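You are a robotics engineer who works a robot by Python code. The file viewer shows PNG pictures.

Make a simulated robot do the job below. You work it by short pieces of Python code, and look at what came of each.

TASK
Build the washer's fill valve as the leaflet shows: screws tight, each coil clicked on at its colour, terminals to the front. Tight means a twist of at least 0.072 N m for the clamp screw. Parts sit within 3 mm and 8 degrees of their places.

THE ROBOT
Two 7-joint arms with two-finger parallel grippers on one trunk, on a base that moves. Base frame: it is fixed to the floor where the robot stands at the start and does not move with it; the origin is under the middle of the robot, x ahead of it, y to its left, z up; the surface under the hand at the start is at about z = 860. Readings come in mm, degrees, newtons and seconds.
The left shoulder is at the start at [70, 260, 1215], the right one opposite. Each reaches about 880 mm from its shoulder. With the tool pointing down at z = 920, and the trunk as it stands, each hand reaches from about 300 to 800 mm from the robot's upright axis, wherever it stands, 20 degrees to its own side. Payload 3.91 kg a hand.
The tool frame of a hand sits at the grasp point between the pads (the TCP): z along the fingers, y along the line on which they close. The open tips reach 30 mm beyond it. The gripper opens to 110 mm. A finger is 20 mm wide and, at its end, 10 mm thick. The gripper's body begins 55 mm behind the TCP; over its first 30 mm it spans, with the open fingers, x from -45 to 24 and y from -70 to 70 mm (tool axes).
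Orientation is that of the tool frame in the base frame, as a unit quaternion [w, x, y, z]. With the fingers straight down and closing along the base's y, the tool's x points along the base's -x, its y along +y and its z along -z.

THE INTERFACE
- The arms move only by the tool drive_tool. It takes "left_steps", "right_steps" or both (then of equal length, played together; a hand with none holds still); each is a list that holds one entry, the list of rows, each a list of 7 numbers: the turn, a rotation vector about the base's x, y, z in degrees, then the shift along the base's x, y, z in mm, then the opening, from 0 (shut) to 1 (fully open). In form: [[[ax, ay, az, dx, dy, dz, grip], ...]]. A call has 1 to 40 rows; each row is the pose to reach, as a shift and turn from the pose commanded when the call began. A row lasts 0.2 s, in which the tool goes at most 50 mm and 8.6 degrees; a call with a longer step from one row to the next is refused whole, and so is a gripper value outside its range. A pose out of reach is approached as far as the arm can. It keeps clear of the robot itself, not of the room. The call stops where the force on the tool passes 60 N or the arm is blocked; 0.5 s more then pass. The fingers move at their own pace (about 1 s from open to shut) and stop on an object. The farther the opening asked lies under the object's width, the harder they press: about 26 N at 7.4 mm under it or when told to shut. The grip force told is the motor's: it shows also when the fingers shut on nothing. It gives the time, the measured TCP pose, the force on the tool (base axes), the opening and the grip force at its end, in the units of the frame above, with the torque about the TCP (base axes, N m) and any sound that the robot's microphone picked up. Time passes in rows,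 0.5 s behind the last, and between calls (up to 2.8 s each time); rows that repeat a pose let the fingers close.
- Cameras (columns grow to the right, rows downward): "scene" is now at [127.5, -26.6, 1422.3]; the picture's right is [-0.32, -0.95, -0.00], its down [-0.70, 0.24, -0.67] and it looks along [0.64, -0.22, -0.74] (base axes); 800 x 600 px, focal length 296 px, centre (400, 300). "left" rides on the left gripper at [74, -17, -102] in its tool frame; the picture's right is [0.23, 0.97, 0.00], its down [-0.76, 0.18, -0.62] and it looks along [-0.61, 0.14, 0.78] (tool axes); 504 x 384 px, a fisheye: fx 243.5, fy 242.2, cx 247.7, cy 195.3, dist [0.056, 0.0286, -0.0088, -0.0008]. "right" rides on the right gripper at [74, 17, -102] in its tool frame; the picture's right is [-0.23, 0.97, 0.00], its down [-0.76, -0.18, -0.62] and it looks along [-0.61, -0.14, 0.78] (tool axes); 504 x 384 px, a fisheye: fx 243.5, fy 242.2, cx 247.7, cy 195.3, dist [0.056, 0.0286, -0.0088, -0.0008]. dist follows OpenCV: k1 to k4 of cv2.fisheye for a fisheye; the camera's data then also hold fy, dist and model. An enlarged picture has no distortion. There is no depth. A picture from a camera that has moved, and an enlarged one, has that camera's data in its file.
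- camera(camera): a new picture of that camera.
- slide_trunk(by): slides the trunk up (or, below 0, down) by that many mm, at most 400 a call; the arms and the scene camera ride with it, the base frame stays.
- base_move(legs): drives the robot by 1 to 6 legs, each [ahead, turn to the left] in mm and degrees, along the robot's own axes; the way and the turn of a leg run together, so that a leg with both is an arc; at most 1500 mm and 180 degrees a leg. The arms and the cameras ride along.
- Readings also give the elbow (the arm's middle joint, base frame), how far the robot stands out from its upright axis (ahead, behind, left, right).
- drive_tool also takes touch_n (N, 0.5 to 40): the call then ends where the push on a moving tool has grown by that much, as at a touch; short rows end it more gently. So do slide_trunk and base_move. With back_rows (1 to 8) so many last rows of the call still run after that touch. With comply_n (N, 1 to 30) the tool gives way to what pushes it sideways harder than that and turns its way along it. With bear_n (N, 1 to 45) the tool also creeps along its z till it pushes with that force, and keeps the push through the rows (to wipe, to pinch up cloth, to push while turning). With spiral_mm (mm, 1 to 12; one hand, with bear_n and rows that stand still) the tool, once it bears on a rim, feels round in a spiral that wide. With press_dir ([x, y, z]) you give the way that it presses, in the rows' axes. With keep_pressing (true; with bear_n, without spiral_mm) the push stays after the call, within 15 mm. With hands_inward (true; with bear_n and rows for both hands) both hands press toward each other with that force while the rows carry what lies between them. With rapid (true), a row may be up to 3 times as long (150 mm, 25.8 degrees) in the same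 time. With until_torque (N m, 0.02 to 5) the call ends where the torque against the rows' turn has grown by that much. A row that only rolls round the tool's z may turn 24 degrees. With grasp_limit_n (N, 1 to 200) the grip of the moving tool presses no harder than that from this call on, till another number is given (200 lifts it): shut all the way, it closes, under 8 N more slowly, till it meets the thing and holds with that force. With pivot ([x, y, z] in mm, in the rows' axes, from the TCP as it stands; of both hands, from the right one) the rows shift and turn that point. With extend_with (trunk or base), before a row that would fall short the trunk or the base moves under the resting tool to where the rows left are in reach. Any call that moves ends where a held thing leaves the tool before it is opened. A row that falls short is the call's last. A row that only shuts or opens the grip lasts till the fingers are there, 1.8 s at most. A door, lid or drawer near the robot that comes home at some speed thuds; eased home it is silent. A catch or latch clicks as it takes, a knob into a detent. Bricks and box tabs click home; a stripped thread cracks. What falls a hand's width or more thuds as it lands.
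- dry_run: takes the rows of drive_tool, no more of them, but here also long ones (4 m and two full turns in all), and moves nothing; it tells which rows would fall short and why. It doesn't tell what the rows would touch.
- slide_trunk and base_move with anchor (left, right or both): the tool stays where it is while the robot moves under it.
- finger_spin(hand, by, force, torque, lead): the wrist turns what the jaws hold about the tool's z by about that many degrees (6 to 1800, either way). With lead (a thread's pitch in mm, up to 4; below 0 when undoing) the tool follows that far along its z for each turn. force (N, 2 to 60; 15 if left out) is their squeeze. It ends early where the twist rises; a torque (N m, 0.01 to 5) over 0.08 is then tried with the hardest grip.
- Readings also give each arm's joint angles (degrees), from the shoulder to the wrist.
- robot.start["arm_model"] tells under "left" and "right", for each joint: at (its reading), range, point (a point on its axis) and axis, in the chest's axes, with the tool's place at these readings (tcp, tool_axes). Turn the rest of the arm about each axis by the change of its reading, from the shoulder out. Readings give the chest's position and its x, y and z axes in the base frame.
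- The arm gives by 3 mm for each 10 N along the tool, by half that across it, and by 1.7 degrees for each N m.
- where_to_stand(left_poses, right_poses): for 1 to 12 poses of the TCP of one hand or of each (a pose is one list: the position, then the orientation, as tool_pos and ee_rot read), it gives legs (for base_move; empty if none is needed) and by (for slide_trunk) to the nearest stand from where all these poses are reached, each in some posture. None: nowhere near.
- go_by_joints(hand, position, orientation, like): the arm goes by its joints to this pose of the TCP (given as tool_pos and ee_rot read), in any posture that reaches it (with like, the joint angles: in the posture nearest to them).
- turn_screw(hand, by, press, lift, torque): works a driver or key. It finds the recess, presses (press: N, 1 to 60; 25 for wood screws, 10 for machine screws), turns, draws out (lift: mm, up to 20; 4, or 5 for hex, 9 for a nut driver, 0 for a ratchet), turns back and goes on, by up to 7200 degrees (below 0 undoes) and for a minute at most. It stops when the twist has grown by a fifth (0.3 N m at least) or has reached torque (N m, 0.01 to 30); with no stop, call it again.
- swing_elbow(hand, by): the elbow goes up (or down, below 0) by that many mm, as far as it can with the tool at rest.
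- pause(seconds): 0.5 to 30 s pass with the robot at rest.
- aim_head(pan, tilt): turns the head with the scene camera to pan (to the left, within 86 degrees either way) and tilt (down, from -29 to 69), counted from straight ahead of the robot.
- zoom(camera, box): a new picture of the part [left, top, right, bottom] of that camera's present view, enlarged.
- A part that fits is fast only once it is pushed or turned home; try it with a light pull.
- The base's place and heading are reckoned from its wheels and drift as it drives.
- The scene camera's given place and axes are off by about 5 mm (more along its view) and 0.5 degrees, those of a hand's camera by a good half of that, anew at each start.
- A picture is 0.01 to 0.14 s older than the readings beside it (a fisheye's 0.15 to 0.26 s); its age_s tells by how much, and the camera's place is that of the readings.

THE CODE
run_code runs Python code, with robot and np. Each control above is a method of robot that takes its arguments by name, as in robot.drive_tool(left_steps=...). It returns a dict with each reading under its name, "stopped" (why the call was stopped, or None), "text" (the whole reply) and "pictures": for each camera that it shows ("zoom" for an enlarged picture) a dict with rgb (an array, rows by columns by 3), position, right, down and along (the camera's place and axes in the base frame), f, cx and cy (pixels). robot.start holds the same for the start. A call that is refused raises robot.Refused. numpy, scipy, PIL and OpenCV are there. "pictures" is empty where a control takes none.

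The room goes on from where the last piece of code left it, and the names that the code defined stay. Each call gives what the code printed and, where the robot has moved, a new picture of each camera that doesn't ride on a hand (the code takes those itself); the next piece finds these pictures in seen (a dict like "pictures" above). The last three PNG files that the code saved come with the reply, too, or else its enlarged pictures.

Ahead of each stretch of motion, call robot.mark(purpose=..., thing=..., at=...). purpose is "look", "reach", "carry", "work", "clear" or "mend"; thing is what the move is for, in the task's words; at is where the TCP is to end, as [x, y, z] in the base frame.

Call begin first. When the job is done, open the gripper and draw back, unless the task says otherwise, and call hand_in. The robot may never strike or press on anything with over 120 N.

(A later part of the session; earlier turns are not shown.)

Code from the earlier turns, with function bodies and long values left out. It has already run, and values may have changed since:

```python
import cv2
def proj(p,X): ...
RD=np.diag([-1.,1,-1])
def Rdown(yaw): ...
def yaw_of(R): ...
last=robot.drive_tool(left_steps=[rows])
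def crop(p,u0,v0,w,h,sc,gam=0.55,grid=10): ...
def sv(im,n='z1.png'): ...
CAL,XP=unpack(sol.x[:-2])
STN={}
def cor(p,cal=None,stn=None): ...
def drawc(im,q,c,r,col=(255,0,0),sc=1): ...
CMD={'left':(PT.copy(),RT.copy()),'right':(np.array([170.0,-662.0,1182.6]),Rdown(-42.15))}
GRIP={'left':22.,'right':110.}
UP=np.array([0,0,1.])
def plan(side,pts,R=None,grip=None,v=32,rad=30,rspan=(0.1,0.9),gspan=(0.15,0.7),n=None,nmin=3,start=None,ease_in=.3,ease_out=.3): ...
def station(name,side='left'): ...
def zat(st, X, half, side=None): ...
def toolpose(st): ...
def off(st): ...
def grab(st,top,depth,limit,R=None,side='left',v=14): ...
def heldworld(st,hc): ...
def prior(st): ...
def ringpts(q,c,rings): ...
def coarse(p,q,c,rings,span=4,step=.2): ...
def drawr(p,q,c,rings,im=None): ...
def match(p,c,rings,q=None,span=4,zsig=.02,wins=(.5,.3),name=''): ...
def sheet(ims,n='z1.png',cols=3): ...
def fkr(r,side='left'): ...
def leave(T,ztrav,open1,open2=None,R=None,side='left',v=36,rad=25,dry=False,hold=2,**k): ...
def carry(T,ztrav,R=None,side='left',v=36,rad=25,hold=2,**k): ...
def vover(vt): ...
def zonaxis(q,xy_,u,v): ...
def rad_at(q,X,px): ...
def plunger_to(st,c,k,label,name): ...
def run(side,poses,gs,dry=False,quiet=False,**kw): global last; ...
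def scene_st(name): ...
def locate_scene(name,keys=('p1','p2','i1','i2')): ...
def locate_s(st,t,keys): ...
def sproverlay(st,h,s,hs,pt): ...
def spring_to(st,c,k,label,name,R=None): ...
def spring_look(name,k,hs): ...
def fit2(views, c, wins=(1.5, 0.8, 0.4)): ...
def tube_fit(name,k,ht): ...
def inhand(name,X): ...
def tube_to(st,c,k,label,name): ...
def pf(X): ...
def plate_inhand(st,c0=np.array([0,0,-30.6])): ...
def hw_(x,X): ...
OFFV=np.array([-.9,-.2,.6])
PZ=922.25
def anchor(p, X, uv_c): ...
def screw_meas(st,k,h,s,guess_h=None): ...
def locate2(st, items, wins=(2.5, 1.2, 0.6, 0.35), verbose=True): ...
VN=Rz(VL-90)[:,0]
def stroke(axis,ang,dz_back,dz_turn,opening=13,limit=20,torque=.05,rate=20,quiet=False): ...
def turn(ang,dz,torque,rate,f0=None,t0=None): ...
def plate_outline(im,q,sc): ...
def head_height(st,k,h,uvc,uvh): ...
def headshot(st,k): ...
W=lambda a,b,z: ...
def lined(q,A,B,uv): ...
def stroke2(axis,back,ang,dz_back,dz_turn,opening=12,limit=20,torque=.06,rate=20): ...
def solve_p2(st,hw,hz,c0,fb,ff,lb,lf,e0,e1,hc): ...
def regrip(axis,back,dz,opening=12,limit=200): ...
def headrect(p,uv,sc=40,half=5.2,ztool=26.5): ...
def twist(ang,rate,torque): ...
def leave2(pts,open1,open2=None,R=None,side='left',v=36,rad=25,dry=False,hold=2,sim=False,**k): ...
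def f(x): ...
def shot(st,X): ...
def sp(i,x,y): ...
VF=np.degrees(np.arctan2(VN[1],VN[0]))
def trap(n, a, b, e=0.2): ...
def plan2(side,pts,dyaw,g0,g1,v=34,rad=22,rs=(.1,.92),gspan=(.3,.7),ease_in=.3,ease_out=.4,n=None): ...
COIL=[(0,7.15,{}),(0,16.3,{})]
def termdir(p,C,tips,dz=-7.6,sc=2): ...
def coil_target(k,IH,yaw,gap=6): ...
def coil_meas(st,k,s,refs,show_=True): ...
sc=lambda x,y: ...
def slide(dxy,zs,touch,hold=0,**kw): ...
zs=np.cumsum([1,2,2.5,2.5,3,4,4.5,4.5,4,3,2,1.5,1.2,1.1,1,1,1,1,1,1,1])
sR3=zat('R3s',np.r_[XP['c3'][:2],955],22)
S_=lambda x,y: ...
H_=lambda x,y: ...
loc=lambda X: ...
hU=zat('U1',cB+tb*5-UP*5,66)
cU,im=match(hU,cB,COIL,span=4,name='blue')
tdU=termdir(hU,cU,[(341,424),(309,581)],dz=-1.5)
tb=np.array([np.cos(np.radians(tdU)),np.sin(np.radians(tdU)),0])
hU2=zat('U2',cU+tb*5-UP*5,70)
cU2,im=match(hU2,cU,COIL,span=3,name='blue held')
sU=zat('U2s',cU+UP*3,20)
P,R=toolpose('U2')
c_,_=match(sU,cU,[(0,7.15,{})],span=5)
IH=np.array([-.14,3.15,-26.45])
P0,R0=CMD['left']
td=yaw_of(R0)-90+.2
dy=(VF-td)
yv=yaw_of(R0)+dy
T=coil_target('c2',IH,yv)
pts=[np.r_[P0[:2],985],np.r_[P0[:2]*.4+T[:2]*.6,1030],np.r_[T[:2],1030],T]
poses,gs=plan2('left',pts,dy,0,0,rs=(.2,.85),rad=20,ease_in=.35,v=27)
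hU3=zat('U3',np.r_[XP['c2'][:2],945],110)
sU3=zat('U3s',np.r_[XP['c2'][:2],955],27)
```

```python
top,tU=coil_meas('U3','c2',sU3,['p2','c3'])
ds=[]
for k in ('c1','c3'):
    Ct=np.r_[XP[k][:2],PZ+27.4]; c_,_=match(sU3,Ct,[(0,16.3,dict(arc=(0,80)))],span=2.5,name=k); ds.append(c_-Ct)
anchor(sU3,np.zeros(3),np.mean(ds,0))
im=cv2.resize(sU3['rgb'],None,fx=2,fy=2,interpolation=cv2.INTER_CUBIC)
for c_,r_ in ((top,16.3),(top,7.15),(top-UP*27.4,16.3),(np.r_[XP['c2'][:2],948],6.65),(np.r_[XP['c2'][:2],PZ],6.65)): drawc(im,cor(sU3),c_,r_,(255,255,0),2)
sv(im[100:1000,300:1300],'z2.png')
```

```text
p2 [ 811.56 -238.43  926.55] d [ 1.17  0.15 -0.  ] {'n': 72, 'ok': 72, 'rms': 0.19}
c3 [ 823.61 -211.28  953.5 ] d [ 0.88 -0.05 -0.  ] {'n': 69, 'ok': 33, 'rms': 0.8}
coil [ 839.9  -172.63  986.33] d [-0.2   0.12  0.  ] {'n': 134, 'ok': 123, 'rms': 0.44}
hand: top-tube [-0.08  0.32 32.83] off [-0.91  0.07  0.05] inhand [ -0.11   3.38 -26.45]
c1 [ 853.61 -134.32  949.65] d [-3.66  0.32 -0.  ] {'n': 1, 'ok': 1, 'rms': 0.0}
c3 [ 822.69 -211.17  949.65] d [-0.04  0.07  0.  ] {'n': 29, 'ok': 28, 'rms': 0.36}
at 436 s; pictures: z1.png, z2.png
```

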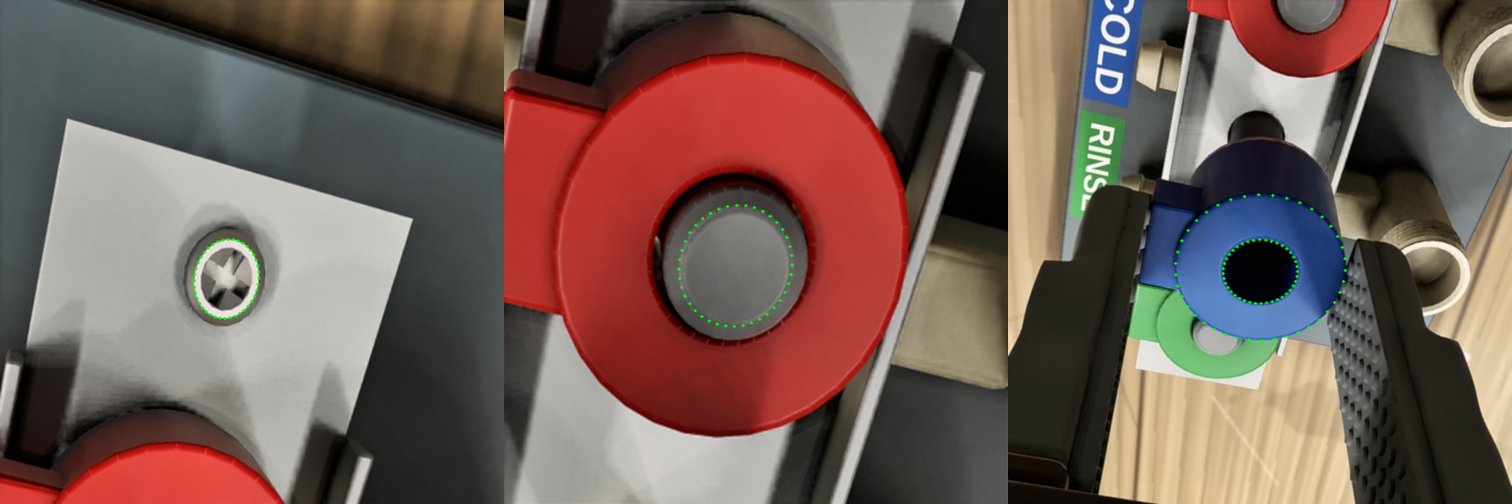

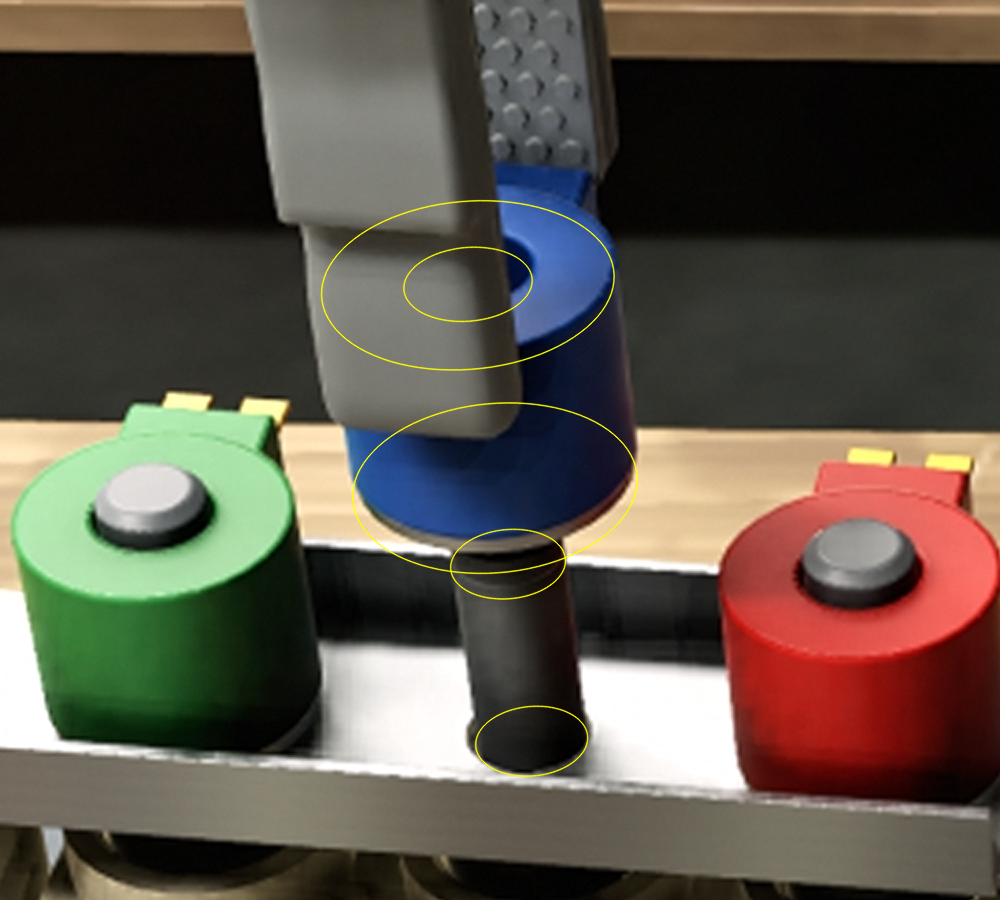

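```python
anchor(sU3,np.mean(ds,0),ds[1])
def ov(s,top,k):
    im=cv2.resize(s['rgb'],None,fx=2,fy=2,interpolation=cv2.INTER_CUBIC)
    for c_,r_ in ((top,16.3),(top,7.15),(top-UP*27.4,16.3),(np.r_[XP[k][:2],948],6.65),(np.r_[XP[k][:2],PZ],6.65)): drawc(im,cor(s),c_,r_,(255,255,0),2)
    return im
topR=np.array([822.65,-210.66,987.12])
sheet([ov(sU3,top,'c2')[150:1050,500:1100],ov(sR3,topR,'c3')[100:1000,500:1100]])
```

```text
at 436 s; pictures: z1.png
```

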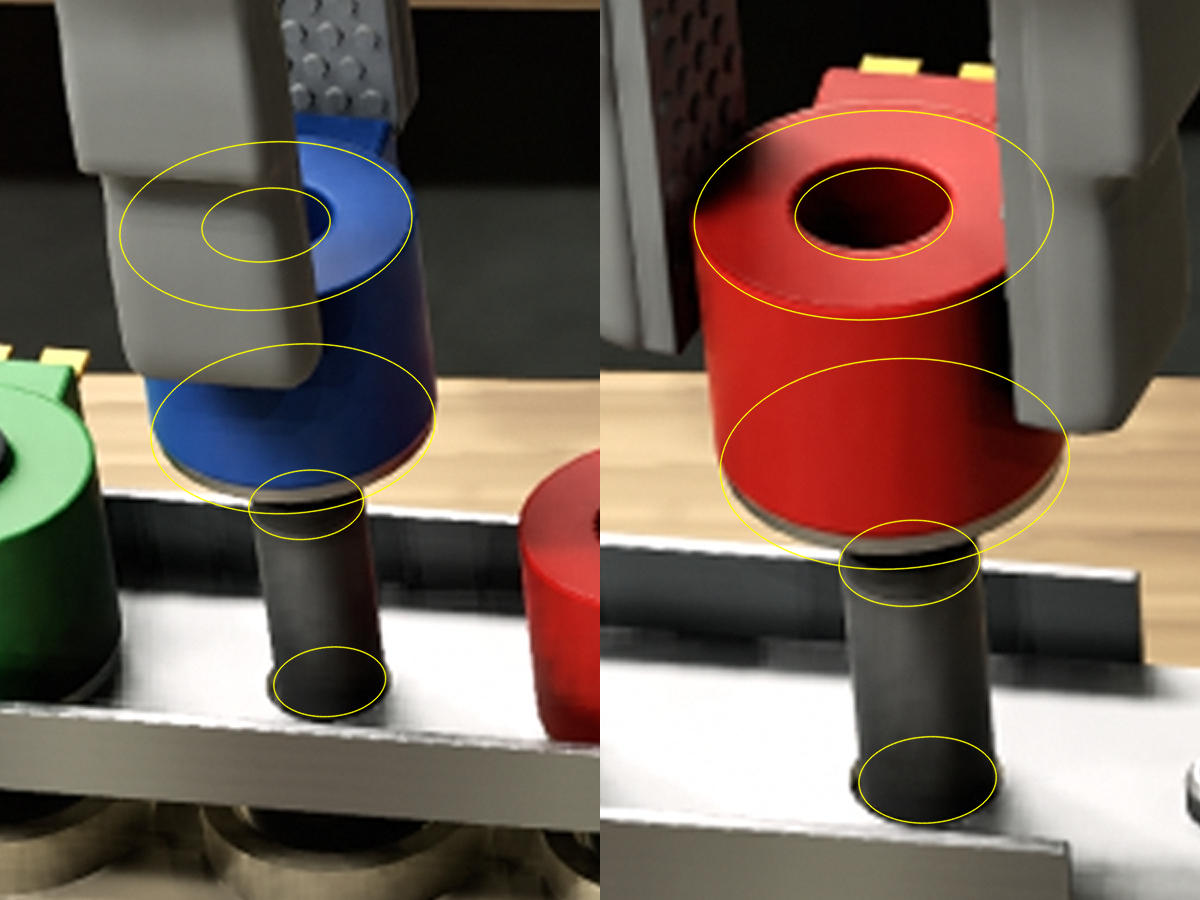

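```python
robot.mark(purpose='work',thing='blue coil: click it on',at=[843,-174,975])
slide(np.array([0,-.2]),zs*(43.0/43.8),15)
snap='snap' in last['text']
if snap:
    fz=last['left_force'][2]; u_=fz*.5+1.9
    robot.mark(purpose='work',thing='blue coil: light pull to check the click',at=[843,-174,976])
    slide(np.zeros(2),-u_*np.array([.28,.6,.85,1,1,1,1]),None)
    print([l for l in last['text'].split('\n') if 'left_mean' in l or 'heard' in l])
scene_st('U4s'); STN['U4s']=STN['U3s'].copy(); sU4=zat('U4s',np.r_[XP['c2'][:2],945],27)
station('U4'); prior('U4'); hU4=zat('U4',np.r_[XP['c2'][:2],945],110)
sheet([crop(hU4,0,0,504,504,1.9,gam=.7,grid=50),crop(sU4,100,30,600,540,1.65,gam=.6,grid=50)])
```

```text
t 440.8 stopped None | P [ 844.3 -174.   975. ] nl [857.   93.2 975. ] yaw 65.9 tilt [ 0.38 -0.16] | F [3.1, 0.5, 9.5] T [0.04, 0.08, -0.05] open 38.4 gf 25.9
   q [105.9, 26.9, -131.5, 54.6, -69.1, 30.7, -133.7] elbow [ 635.  201. 1284.] chest z 1211.9
   >> left joints allow a turn about the tool's z of: [50.0, -310.0] / heard: snap
   cmd [ 843.81 -174.12  969.75] meas-cmd [0.49 0.12 5.25]
t 442.2 stopped None | P [ 844.4 -174.   975. ] nl [857.1  93.2 975. ] yaw 65.9 tilt [ 0.38 -0.16] | F [1.7, -0.7, -4.3] T [-0.02, -0.13, -0.01] open 38.4 gf 26.0
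   q [106.2, 27.1, -131.3, 55.2, -69.2, 30.4, -133.4] elbow [ 637.  201. 1288.] chest z 1208.9
   >> left joints allow a turn about the tool's z of: [50.0, -310.0]
   cmd [ 843.81 -174.12  976.4 ] meas-cmd [ 0.59  0.12 -1.4 ]
['left_mean force: [1.08, -0.35, -3.59]']
at 442 s; pictures: scene, z1.png
```

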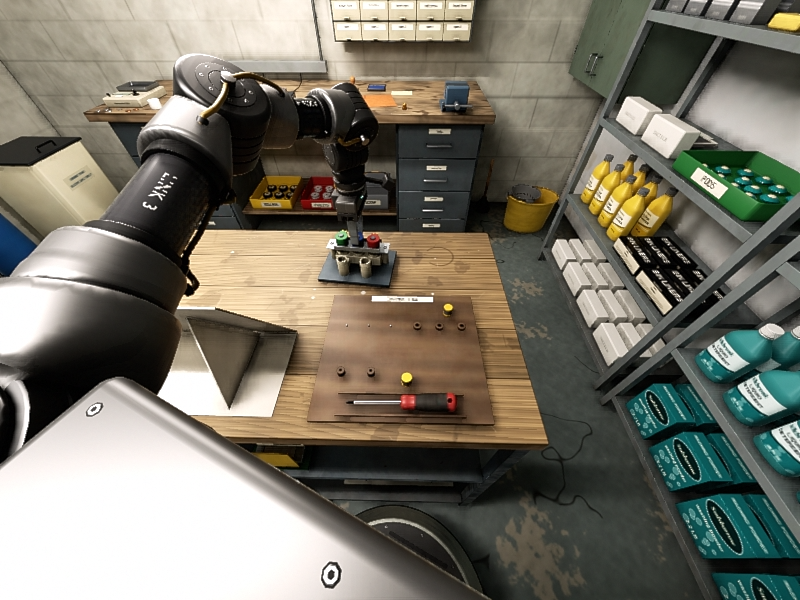

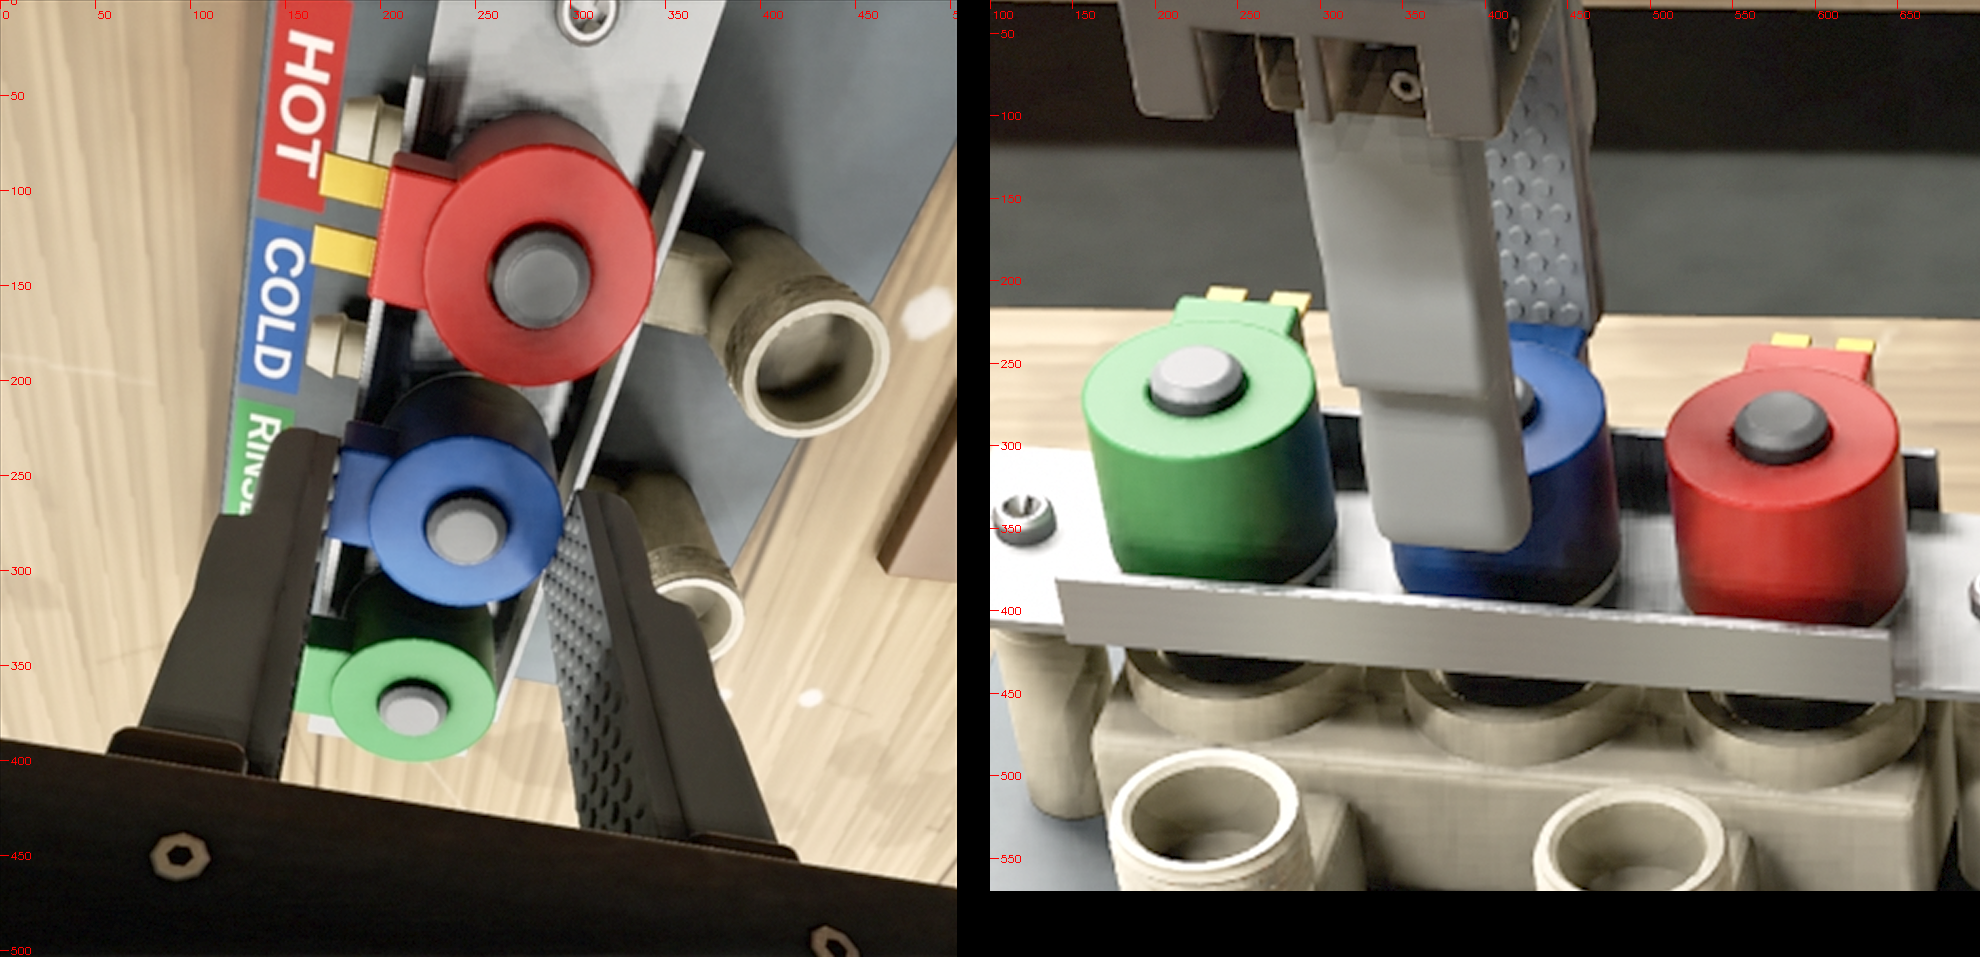

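```python
Cr=np.r_[XP['c3'][:2],PZ+27.4]; c_,_=match(hU4,Cr,[(0,16.3,{})],span=2.5,name='red'); print('red terminals',termdir(hU4,c_,[(326,153),(319,193),(316,225),(311,262)],dz=-6.2,sc=1.9),VF)
def release(opening,dz=0):
    P0,R0=CMD['left']; g=GRIP['left']
    poses=[(P0-UP*dz,R0)]*3; run('left',poses,[g if dz else opening]+[opening]*2)
    if abs(last['left_opening']-opening)>2: run('left',[CMD['left']]*2,[opening]*2)
    assert abs(last['left_opening']-opening)<2
robot.mark(purpose='clear',thing='blue coil',at=[844,-174,975])
release(47,1.5)
robot.mark(purpose='mend',thing='red coil: press it home again',at=[826.5,-212.5,974])
P0,R0=CMD['left']; d=np.r_[(XP['c3']-XP['c2'])[:2],0]+np.array([.3,0,0])
poses,gs=plan('left',[P0+UP*3+d*.2,P0+UP*3+d*.8,P0+d-UP*.6],v=12,rad=5)
run('left',poses+[poses[-1]]*2,gs+[47,0],grasp_limit_n=200)
station('R5'); prior('R5'); hR5=zat('R5',Cr+VN*5,75); c_,im=match(hR5,Cr,[(0,16.3,{})],span=2.5,name='red'); print(inhand('R5',c_)); sv(cv2.resize(im,None,fx=1.8,fy=1.8))
```

```text
red [ 823.59 -211.2   949.65] d [ 0.87  0.03 -0.  ] {'n': 63, 'ok': 57, 'rms': 0.6}
tips line -24.2 centre -24.5 r 32.0 w 14.6
red terminals -24.34051859174668 -24.278619659873
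t 443.1 stopped None | P [ 844.6 -174.2  975. ] nl [857.3  93.1 975. ] yaw 65.9 tilt [ 0.38 -0.16] | F [-0.5, -0.4, -0.5] T [0.0, 0.01, -0.03] open 46.6 gf 0.0
   q [106.0, 26.9, -131.5, 54.6, -69.2, 30.7, -133.7] elbow [ 637.  198. 1287.] chest z 1210.1
   >> left joints allow a turn about the tool's z of: [50.0, -310.0]
   cmd [ 843.81 -174.12  974.9 ] meas-cmd [ 0.79 -0.08  0.1 ]
t 445.8 stopped None | P [ 827.5 -212.2  976.3] nl [852.7  51.7 976.3] yaw 65.9 tilt [ 0.38 -0.16] | F [-1.4, 0.6, 0.7] T [0.05, 0.04, 0.0] open 38.6 gf 25.9
   q [105.0, 22.1, -130.7, 52.2, -69.6, 31.7, -131.1] elbow [ 636.  169. 1283.] chest z 1210.1
   >> left joints allow a turn about the tool's z of: [50.0, -310.0] / heard: snap
   cmd [ 826.85 -212.41  974.3 ] meas-cmd [0.65 0.21 2.  ]
red [ 823.89 -211.74  949.65] d [ 1.16 -0.5  -0.  ] {'n': 56, 'ok': 51, 'rms': 0.56}
[ -0.89   3.21 -25.94]
at 446 s; pictures: scene, z1.png
```

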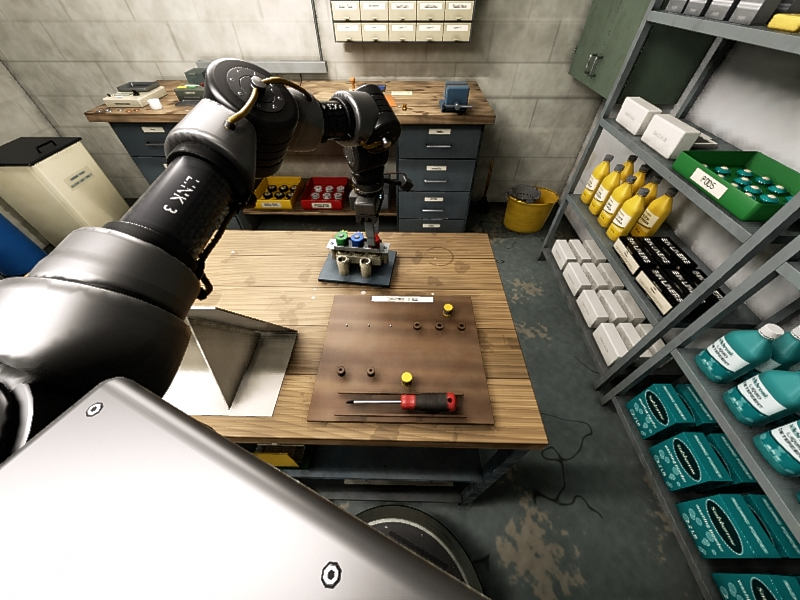

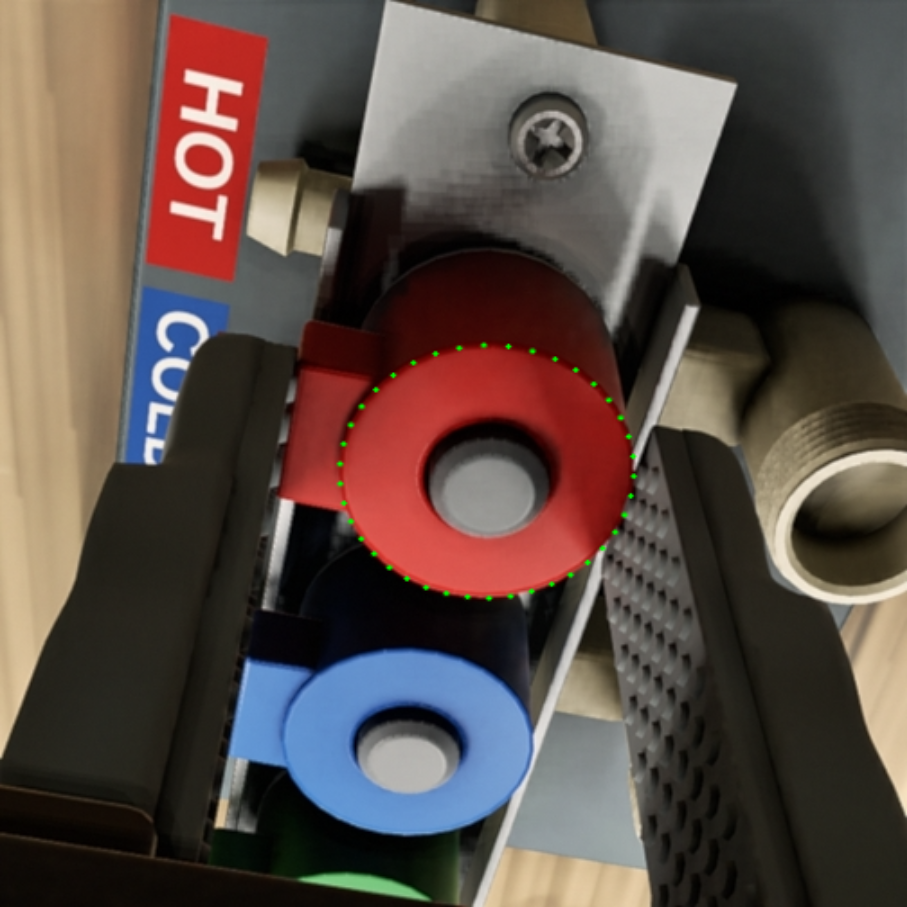

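```python
robot.mark(purpose='mend',thing='red coil: press it home and check with a light pull',at=[826.9,-212.4,975])
slide(np.zeros(2),np.array([1,2.5,4,4.8,4.8,3.2,1,-.8,-1.7,-1.7,-1.7,-1.7]),None)
print([l for l in last['text'].split('\n') if 'left_mean' in l or 'heard' in l])
```

```text
t 448.3 stopped None | P [ 827.5 -212.2  976.3] nl [852.7  51.7 976.3] yaw 66.0 tilt [ 0.38 -0.16] | F [1.5, -0.3, -2.2] T [-0.03, -0.05, 0.04] open 38.6 gf 25.7
   q [105.1, 22.4, -130.4, 52.8, -69.6, 31.2, -130.8] elbow [ 638.  169. 1282.] chest z 1209.5
   >> left joints allow a turn about the tool's z of: [50.0, -310.0]
   cmd [ 826.85 -212.41  976.  ] meas-cmd [0.65 0.21 0.3 ]
['left_mean force: [1.9, -0.15, -0.61]']
at 448 s; pictures: scene
```

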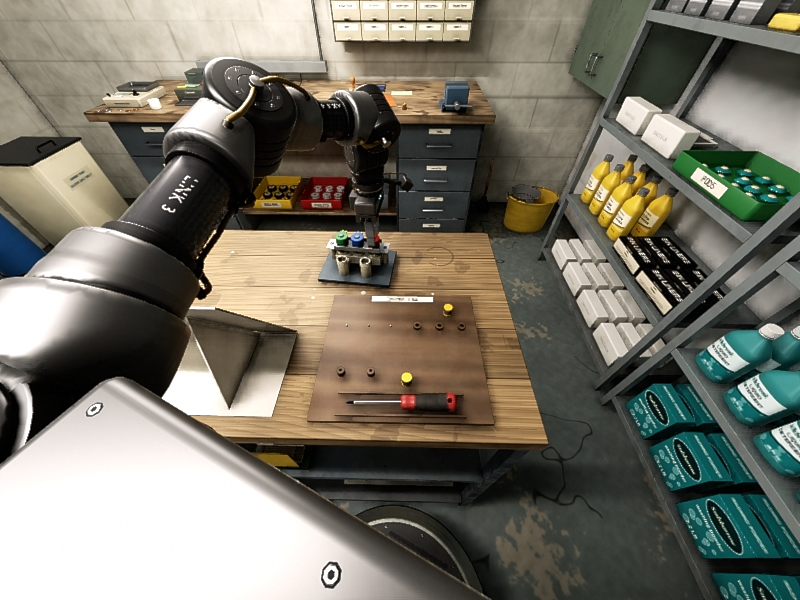

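```python
slide(np.zeros(2),-np.array([.8,1.4,1.4,1.4,1.4]),None)
print([l for l in last['text'].split('\n') if 'left_mean' in l or 'heard' in l])
scene_st('F0'); FG={'filtA':np.array([595.3,-330.9,892]),'filtB':np.array([456.5,-185.5,892])}
ZF={k:zat('F0',FG[k]-UP*8,16) for k in FG}; STN['F0']=np.zeros(6)
zi=zat('F0',(XP['i1']+XP['i2'])/2,20)
sheet([crop(ZF[k],200,100,400,400,1.6,gam=.7,grid=50) for k in FG]+[crop(zi,150,100,500,400,1.3,gam=.7,grid=50)]); print(XP['filtA'],XP['filtB'])
```

```text
t 449.4 stopped None | P [ 827.5 -212.2  976.3] nl [852.7  51.7 976.3] yaw 66.0 tilt [ 0.38 -0.16] | F [0.8, -0.8, -4.1] T [-0.05, -0.06, -0.03] open 38.6 gf 25.8
   q [105.2, 22.4, -130.4, 52.8, -69.6, 31.2, -130.7] elbow [ 635.  168. 1287.] chest z 1209.5
   >> left joints allow a turn about the tool's z of: [50.0, -310.0]
   cmd [ 826.85 -212.41  977.4 ] meas-cmd [ 0.65  0.21 -1.1 ]
['left_mean force: [0.94, -0.71, -4.17]']
[ 595.25 -330.93  891.95] [ 456.53 -185.49  891.71]
at 449 s; pictures: scene, z1.png
```

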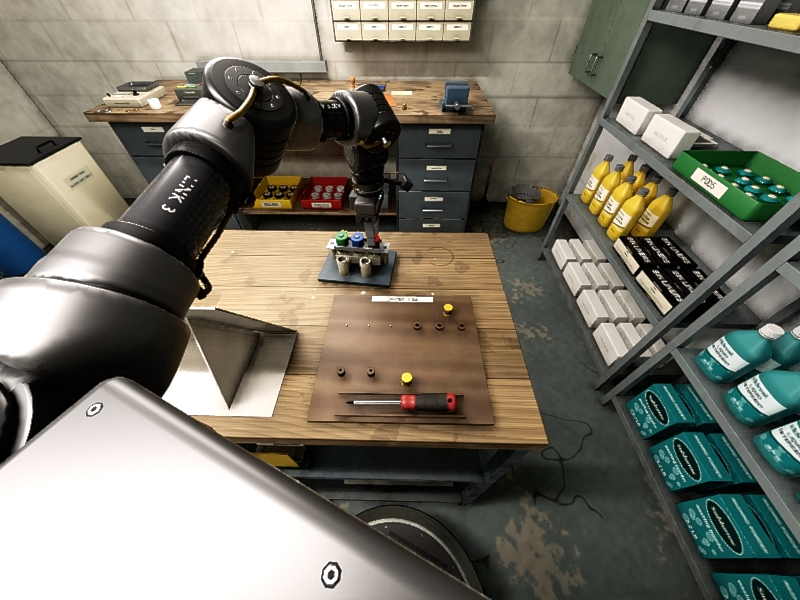

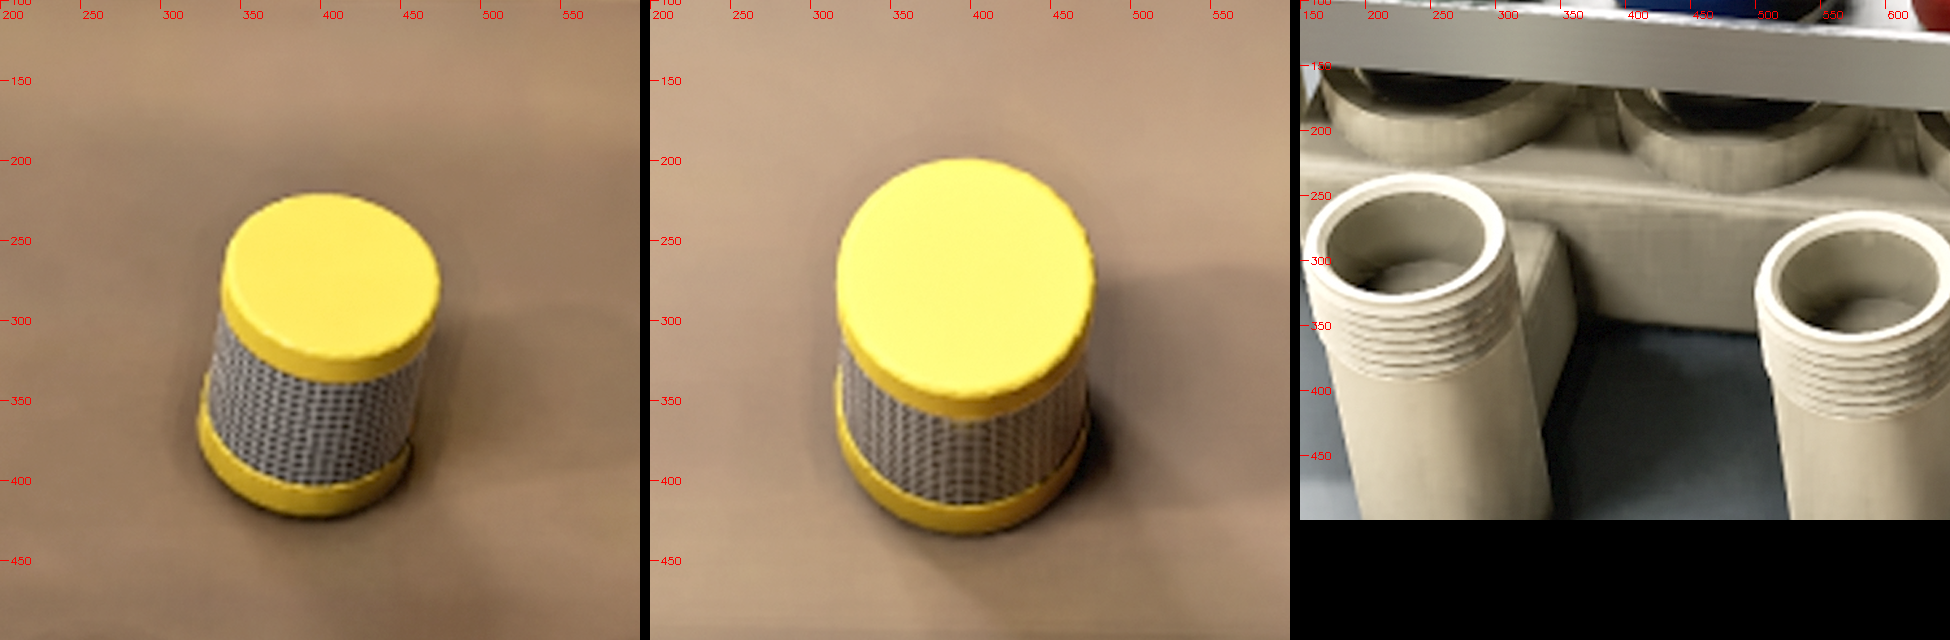

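```python
for k in FG:
    FG[k],_=match(ZF[k],FG[k],[(0,9.69,dict(arc=(180,90)))],span=2.5,name=k)
robot.mark(purpose='clear',thing='red coil',at=[826.9,-212.4,975.4])
release(47,2.0)
P0,R0=CMD['left']; Tf=FG['filtA']+UP*40
poses,gs=plan2('left',[np.r_[P0[:2],1004],np.r_[Tf[:2],980],Tf],0,47,28,rad=16,ease_in=.3,v=32,gspan=(.35,.75)); print(len(poses),[round(p[0][2]) for p in poses[:8]])
robot.mark(purpose='reach',thing='first filter',at=(FG['filtA']+UP*23).round(1).tolist())
run('left',poses+[poses[-1]]*2,gs+[gs[-1]]*2)
station('FA1'); prior('FA1'); hF=zat('FA1',FG['filtA']-UP*5,45)
FIL=[(0,9.69,{})]
cF,im=match(hF,FG['filtA'],FIL,span=4,name='filtA'); print(off('FA1'),inhand('FA1',cF)); sv(cv2.resize(im,None,fx=1.6,fy=1.6))
```

```text
filtA [ 595.08 -331.22  892.  ] d [-0.22 -0.32 -0.  ] {'n': 36, 'ok': 34, 'rms': 0.44}
filtB [ 456.18 -185.68  892.  ] d [-0.32 -0.18 -0.  ] {'n': 36, 'ok': 32, 'rms': 0.49}
t 450.4 stopped None | P [ 827.4 -212.4  976.5] nl [852.7  51.4 976.5] yaw 66.0 tilt [ 0.38 -0.16] | F [-0.4, -0.3, -0.9] T [0.04, 0.02, -0.04] open 46.7 gf 0.0
   q [105.1, 22.3, -130.5, 52.5, -69.6, 31.5, -130.9] elbow [ 636.  167. 1284.] chest z 1209.5
   >> left joints allow a turn about the tool's z of: [50.0, -310.0]
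   cmd [ 826.85 -212.41  975.4 ] meas-cmd [0.55 0.01 1.1 ]
16 [979, 988, 1001, 1001, 998, 996, 993, 990]
t 454.0 stopped None | P [ 594.3 -330.8  932.7] nl [ 667.1 -132.7  932.7] yaw 65.7 tilt [ 0.41 -0.42] | F [0.2, 0.4, 0.2] T [-0.02, 0.02, 0.03] open 28.7 gf 0.1
   q [101.3, 11.3, -114.3, 83.3, -69.1, 12.9, -90.0] elbow [ 623.   91. 1273.] chest z 1209.9
   >> left joints allow a turn about the tool's z of: [90.0, -260.0]
   cmd [ 595.08 -331.22  932.  ] meas-cmd [-0.78  0.42  0.7 ]
filtA [ 596.14 -331.84  892.  ] d [ 1.06 -0.62 -0.  ] {'n': 54, 'ok': 45, 'rms': 0.57}
[-0.25  0.25  0.5 ] [ -0.1   -1.22 -40.51]
at 454 s; pictures: scene, z1.png
```

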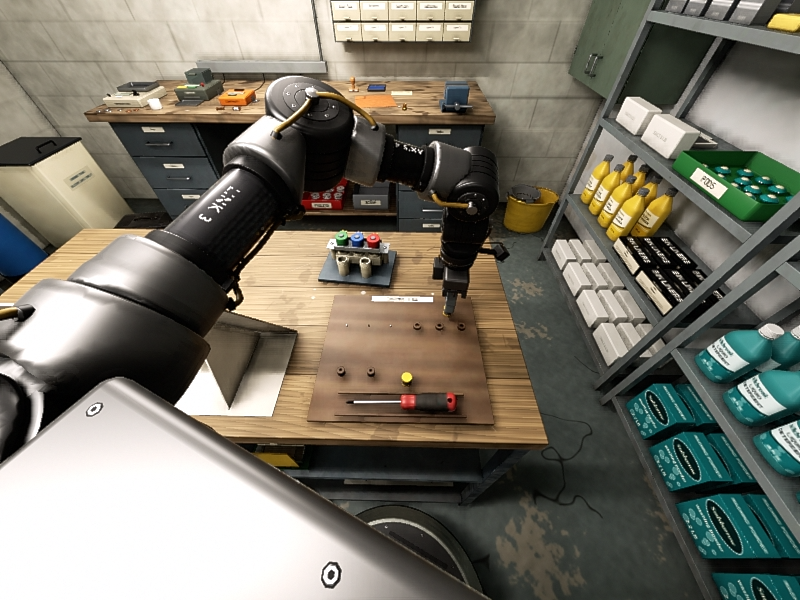

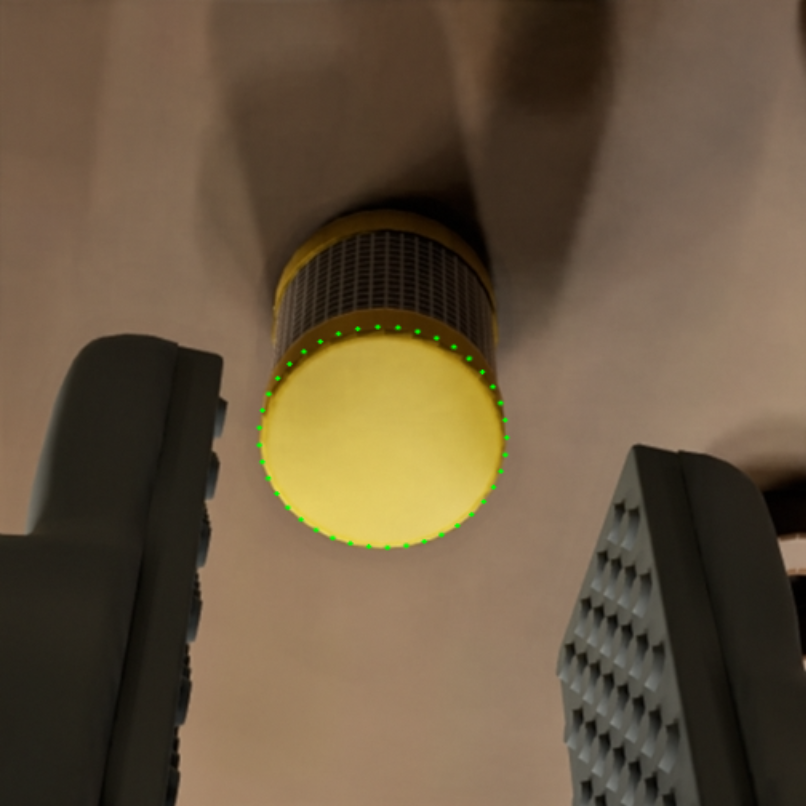

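```python
def filt_pick(st,c,st2):
    grab(st,c,7,12,v=10)
    station(st2); prior(st2); h=zat(st2,c-UP*5,45)
    c2,im=match(h,c,[(0,9.69,dict(arc=(180,80))),(0,9.69,dict(arc=(0,50)))],span=3,name='held'); ih=inhand(st2,c2); print(off(st2),ih); return ih,im
def filt_carry(k,ih,thing,dry=False):
    P0,R0=CMD['left']; T=np.r_[XP[k][:2],922.3+5+23.8]-R0@(RD.T@ih)-OFFV
    poses,gs=plan2('left',[np.r_[P0[:2],962],np.r_[T[:2],994],T],0,0,0,rad=16,v=32)
    if not dry: robot.mark(purpose='carry',thing=thing,at=(T-UP*19).round(1).tolist())
    run('left',poses+[poses[-1]]*2,gs+[0,0],dry=dry)
IH,im0=filt_pick('FA1',cF,'FA2')
if 17<last['left_opening']<20.5:
    filt_carry('i2',IH,'first filter')
    station('FA3'); prior('FA3'); hF3=zat('FA3',XP['i2']+UP*12,52)
    scene_st('FA3s'); sF3=zat('FA3s',XP['i2']+UP*12,16)
    sheet([crop(hF3,0,0,504,504,1.9,gam=.7,grid=50),crop(sF3,150,50,500,500,1.9,gam=.6,grid=50)])
else: sv(im0)
```

```text
t 456.4 stopped None | P [ 596.4 -330.1  916.2] nl [ 668.9 -131.4  916.2] yaw 65.7 tilt [ 0.44 -0.26] | F [-0.3, -0.2, 0.0] T [-0.01, 0.02, -0.02] open 18.4 gf 10.7
   q [99.5, 10.9, -115.0, 82.2, -68.0, 11.8, -90.7] elbow [ 624.   90. 1258.] chest z 1209.9
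   >> left joints allow a turn about the tool's z of: [90.0, -270.0]
   cmd [ 596.39 -332.09  914.5 ] meas-cmd [0.01 1.99 1.7 ]
held [ 596.66 -330.81  892.  ] d [ 0.52  1.03 -0.  ] {'n': 45, 'ok': 36, 'rms': 0.57}
[-0.07  0.89  0.84] [  0.53   0.05 -23.34]
t 459.9 stopped None | P [ 775.8 -176.2  974.5] nl [792.5  70.1 974.5] yaw 65.7 tilt [0.51 0.06] | F [-0.5, 0.1, -0.1] T [0.03, 0.0, 0.02] open 18.4 gf 10.1
   q [108.5, 33.1, -123.8, 77.6, -70.3, 19.5, -118.9] elbow [ 634.  239. 1299.] chest z 1212.1
   >> left joints allow a turn about the tool's z of: [60.0, -290.0]
   cmd [ 776.17 -176.9   973.84] meas-cmd [-0.37  0.7   0.66]
at 460 s; pictures: scene, z1.png
```

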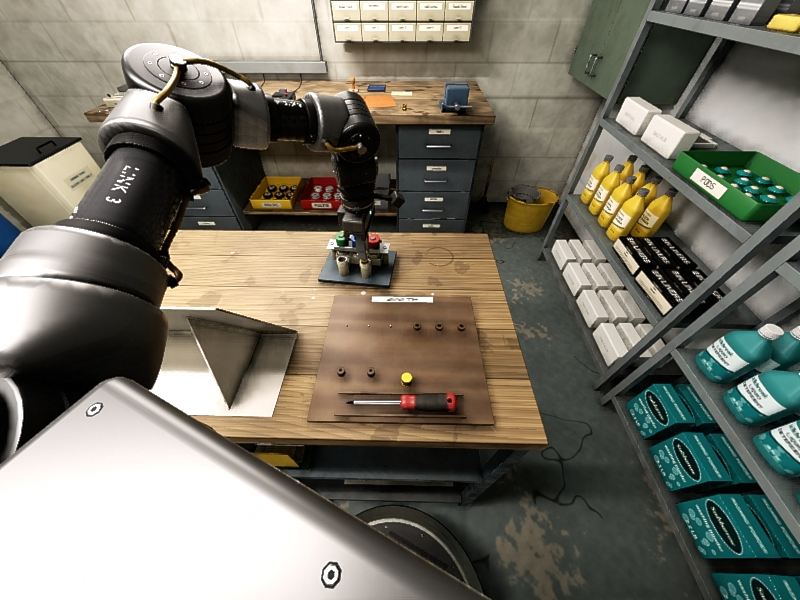

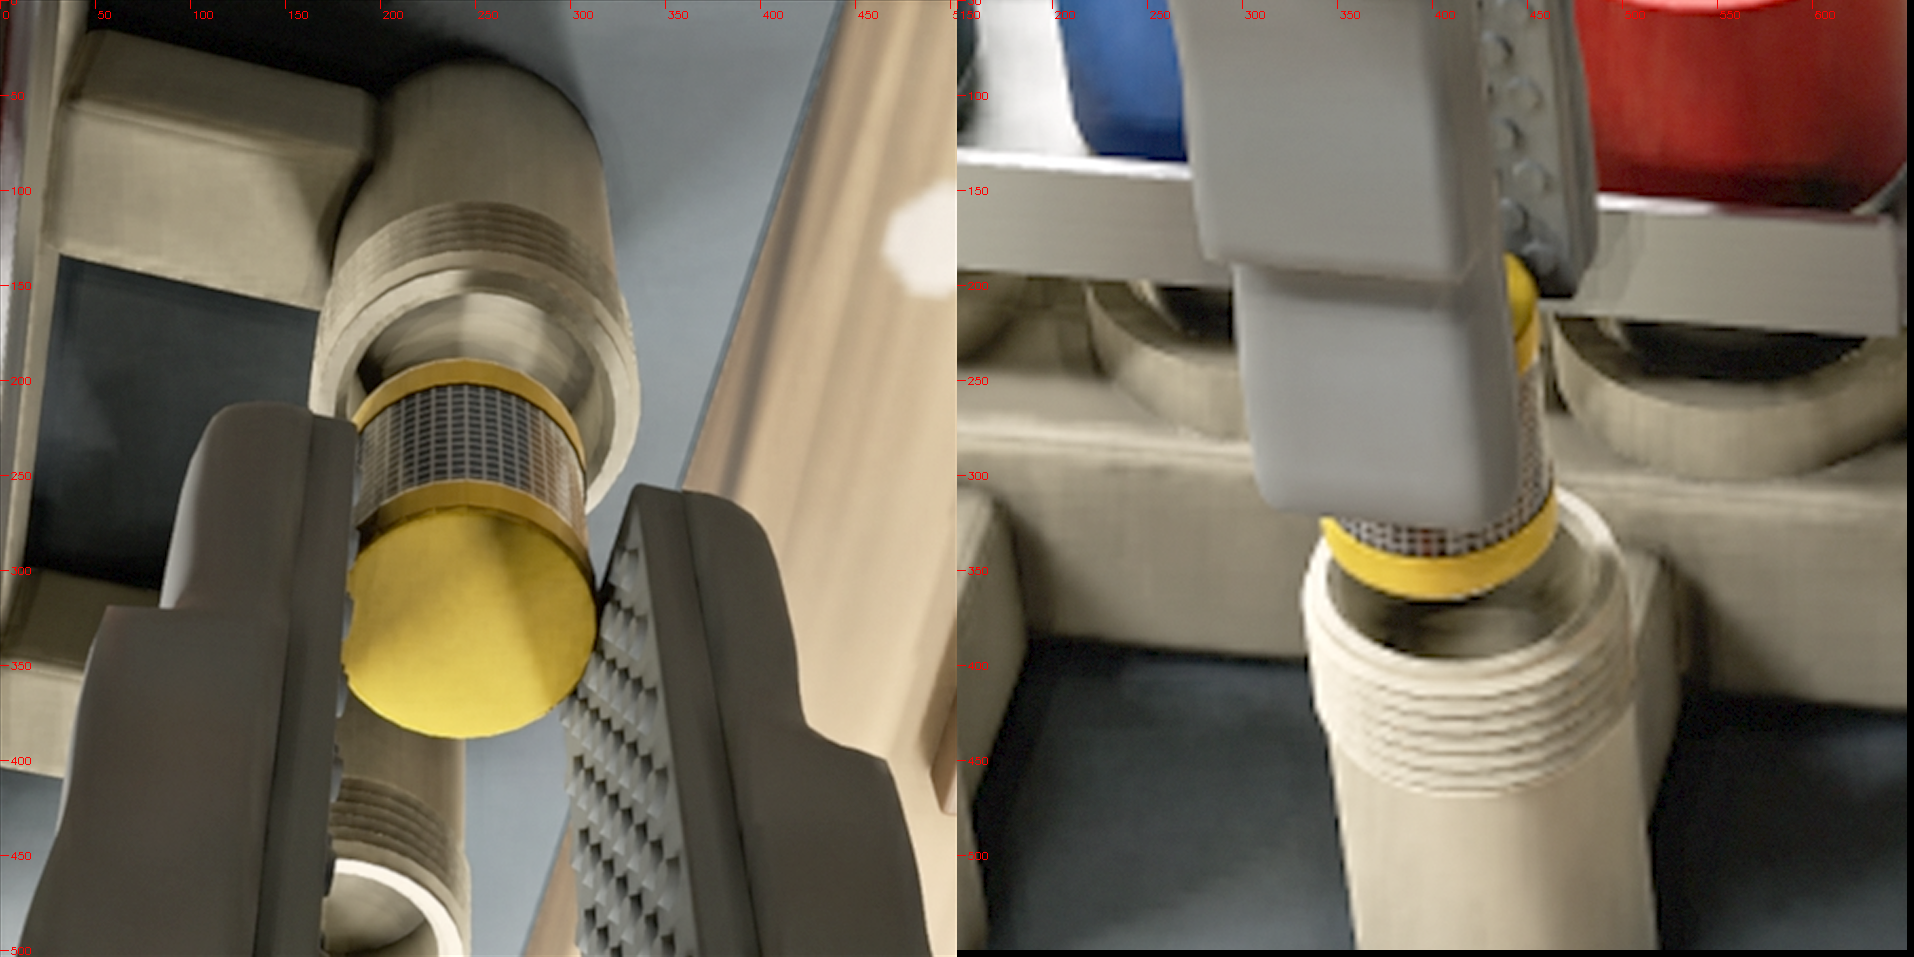

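```python
def filt_meas(st,k,h,s):
    Xi=XP[k]
    c_,_=match(h,Xi,[(0,10.6,dict(arc=(0,75))),(0,12.6,dict(arc=(0,100)))],span=2.5,name='inlet hand'); anchor(h,Xi,c_)
    c_,_=match(s,Xi,[(0,10.6,dict(arc=(0,75))),(0,12.6,dict(arc=(0,110)))],span=3.5,name='inlet scene'); anchor(s,Xi,c_)
    top=heldworld(st,IH); top,_=match(h,top,[(0,9.69,dict(arc=(180,70)))],span=2,name='top')
    bot,info=fit2([(h,[(0,9.69,dict(arc=(0,75)))]),(s,[(0,9.69,dict(arc=(0,80)))])],top-UP*23.8,wins=(1.5,.8,.4))
    print('top-inlet',top-Xi,'foot-inlet',bot-Xi,info,'off',off(st))
    im=cv2.resize(h['rgb'],None,fx=1.8,fy=1.8); im2=cv2.resize(s['rgb'],None,fx=2.2,fy=2.2,interpolation=cv2.INTER_CUBIC)
    for I,p,sc in ((im,h,1.8),(im2,s,2.2)):
        drawc(I,cor(p),Xi,10.6,(255,0,0),sc); drawc(I,cor(p),Xi,12.6,(255,0,0),sc); drawc(I,cor(p),top,9.69,(0,255,0),sc); drawc(I,cor(p),bot,9.69,(0,255,255),sc)
    u,v_=(proj(cor(s),Xi+UP*8)[0]*2.2).astype(int); sheet([im,im2[v_-450:v_+450,u-450:u+450]])
    return bot-Xi
dF=filt_meas('FA3','i2',hF3,sF3)
```

```text
inlet hand [ 775.48 -177.25  922.29] d [ 0.03 -0.66  0.  ] {'n': 50, 'ok': 41, 'rms': 0.55}
inlet scene [ 774.57 -176.58  922.29] d [-0.88  0.02 -0.  ] {'n': 43, 'ok': 43, 'rms': 0.53}
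top [ 776.78 -175.35  950.8 ] d [ 0.09 -0.02 -0.  ] {'n': 26, 'ok': 23, 'rms': 0.45}
top-inlet [ 1.33  1.24 28.52] foot-inlet [1.48 1.61 5.35] [(27, 0.15), (18, 0.9)] off [0.17 1.   0.3 ]
at 460 s; pictures: z1.png
```

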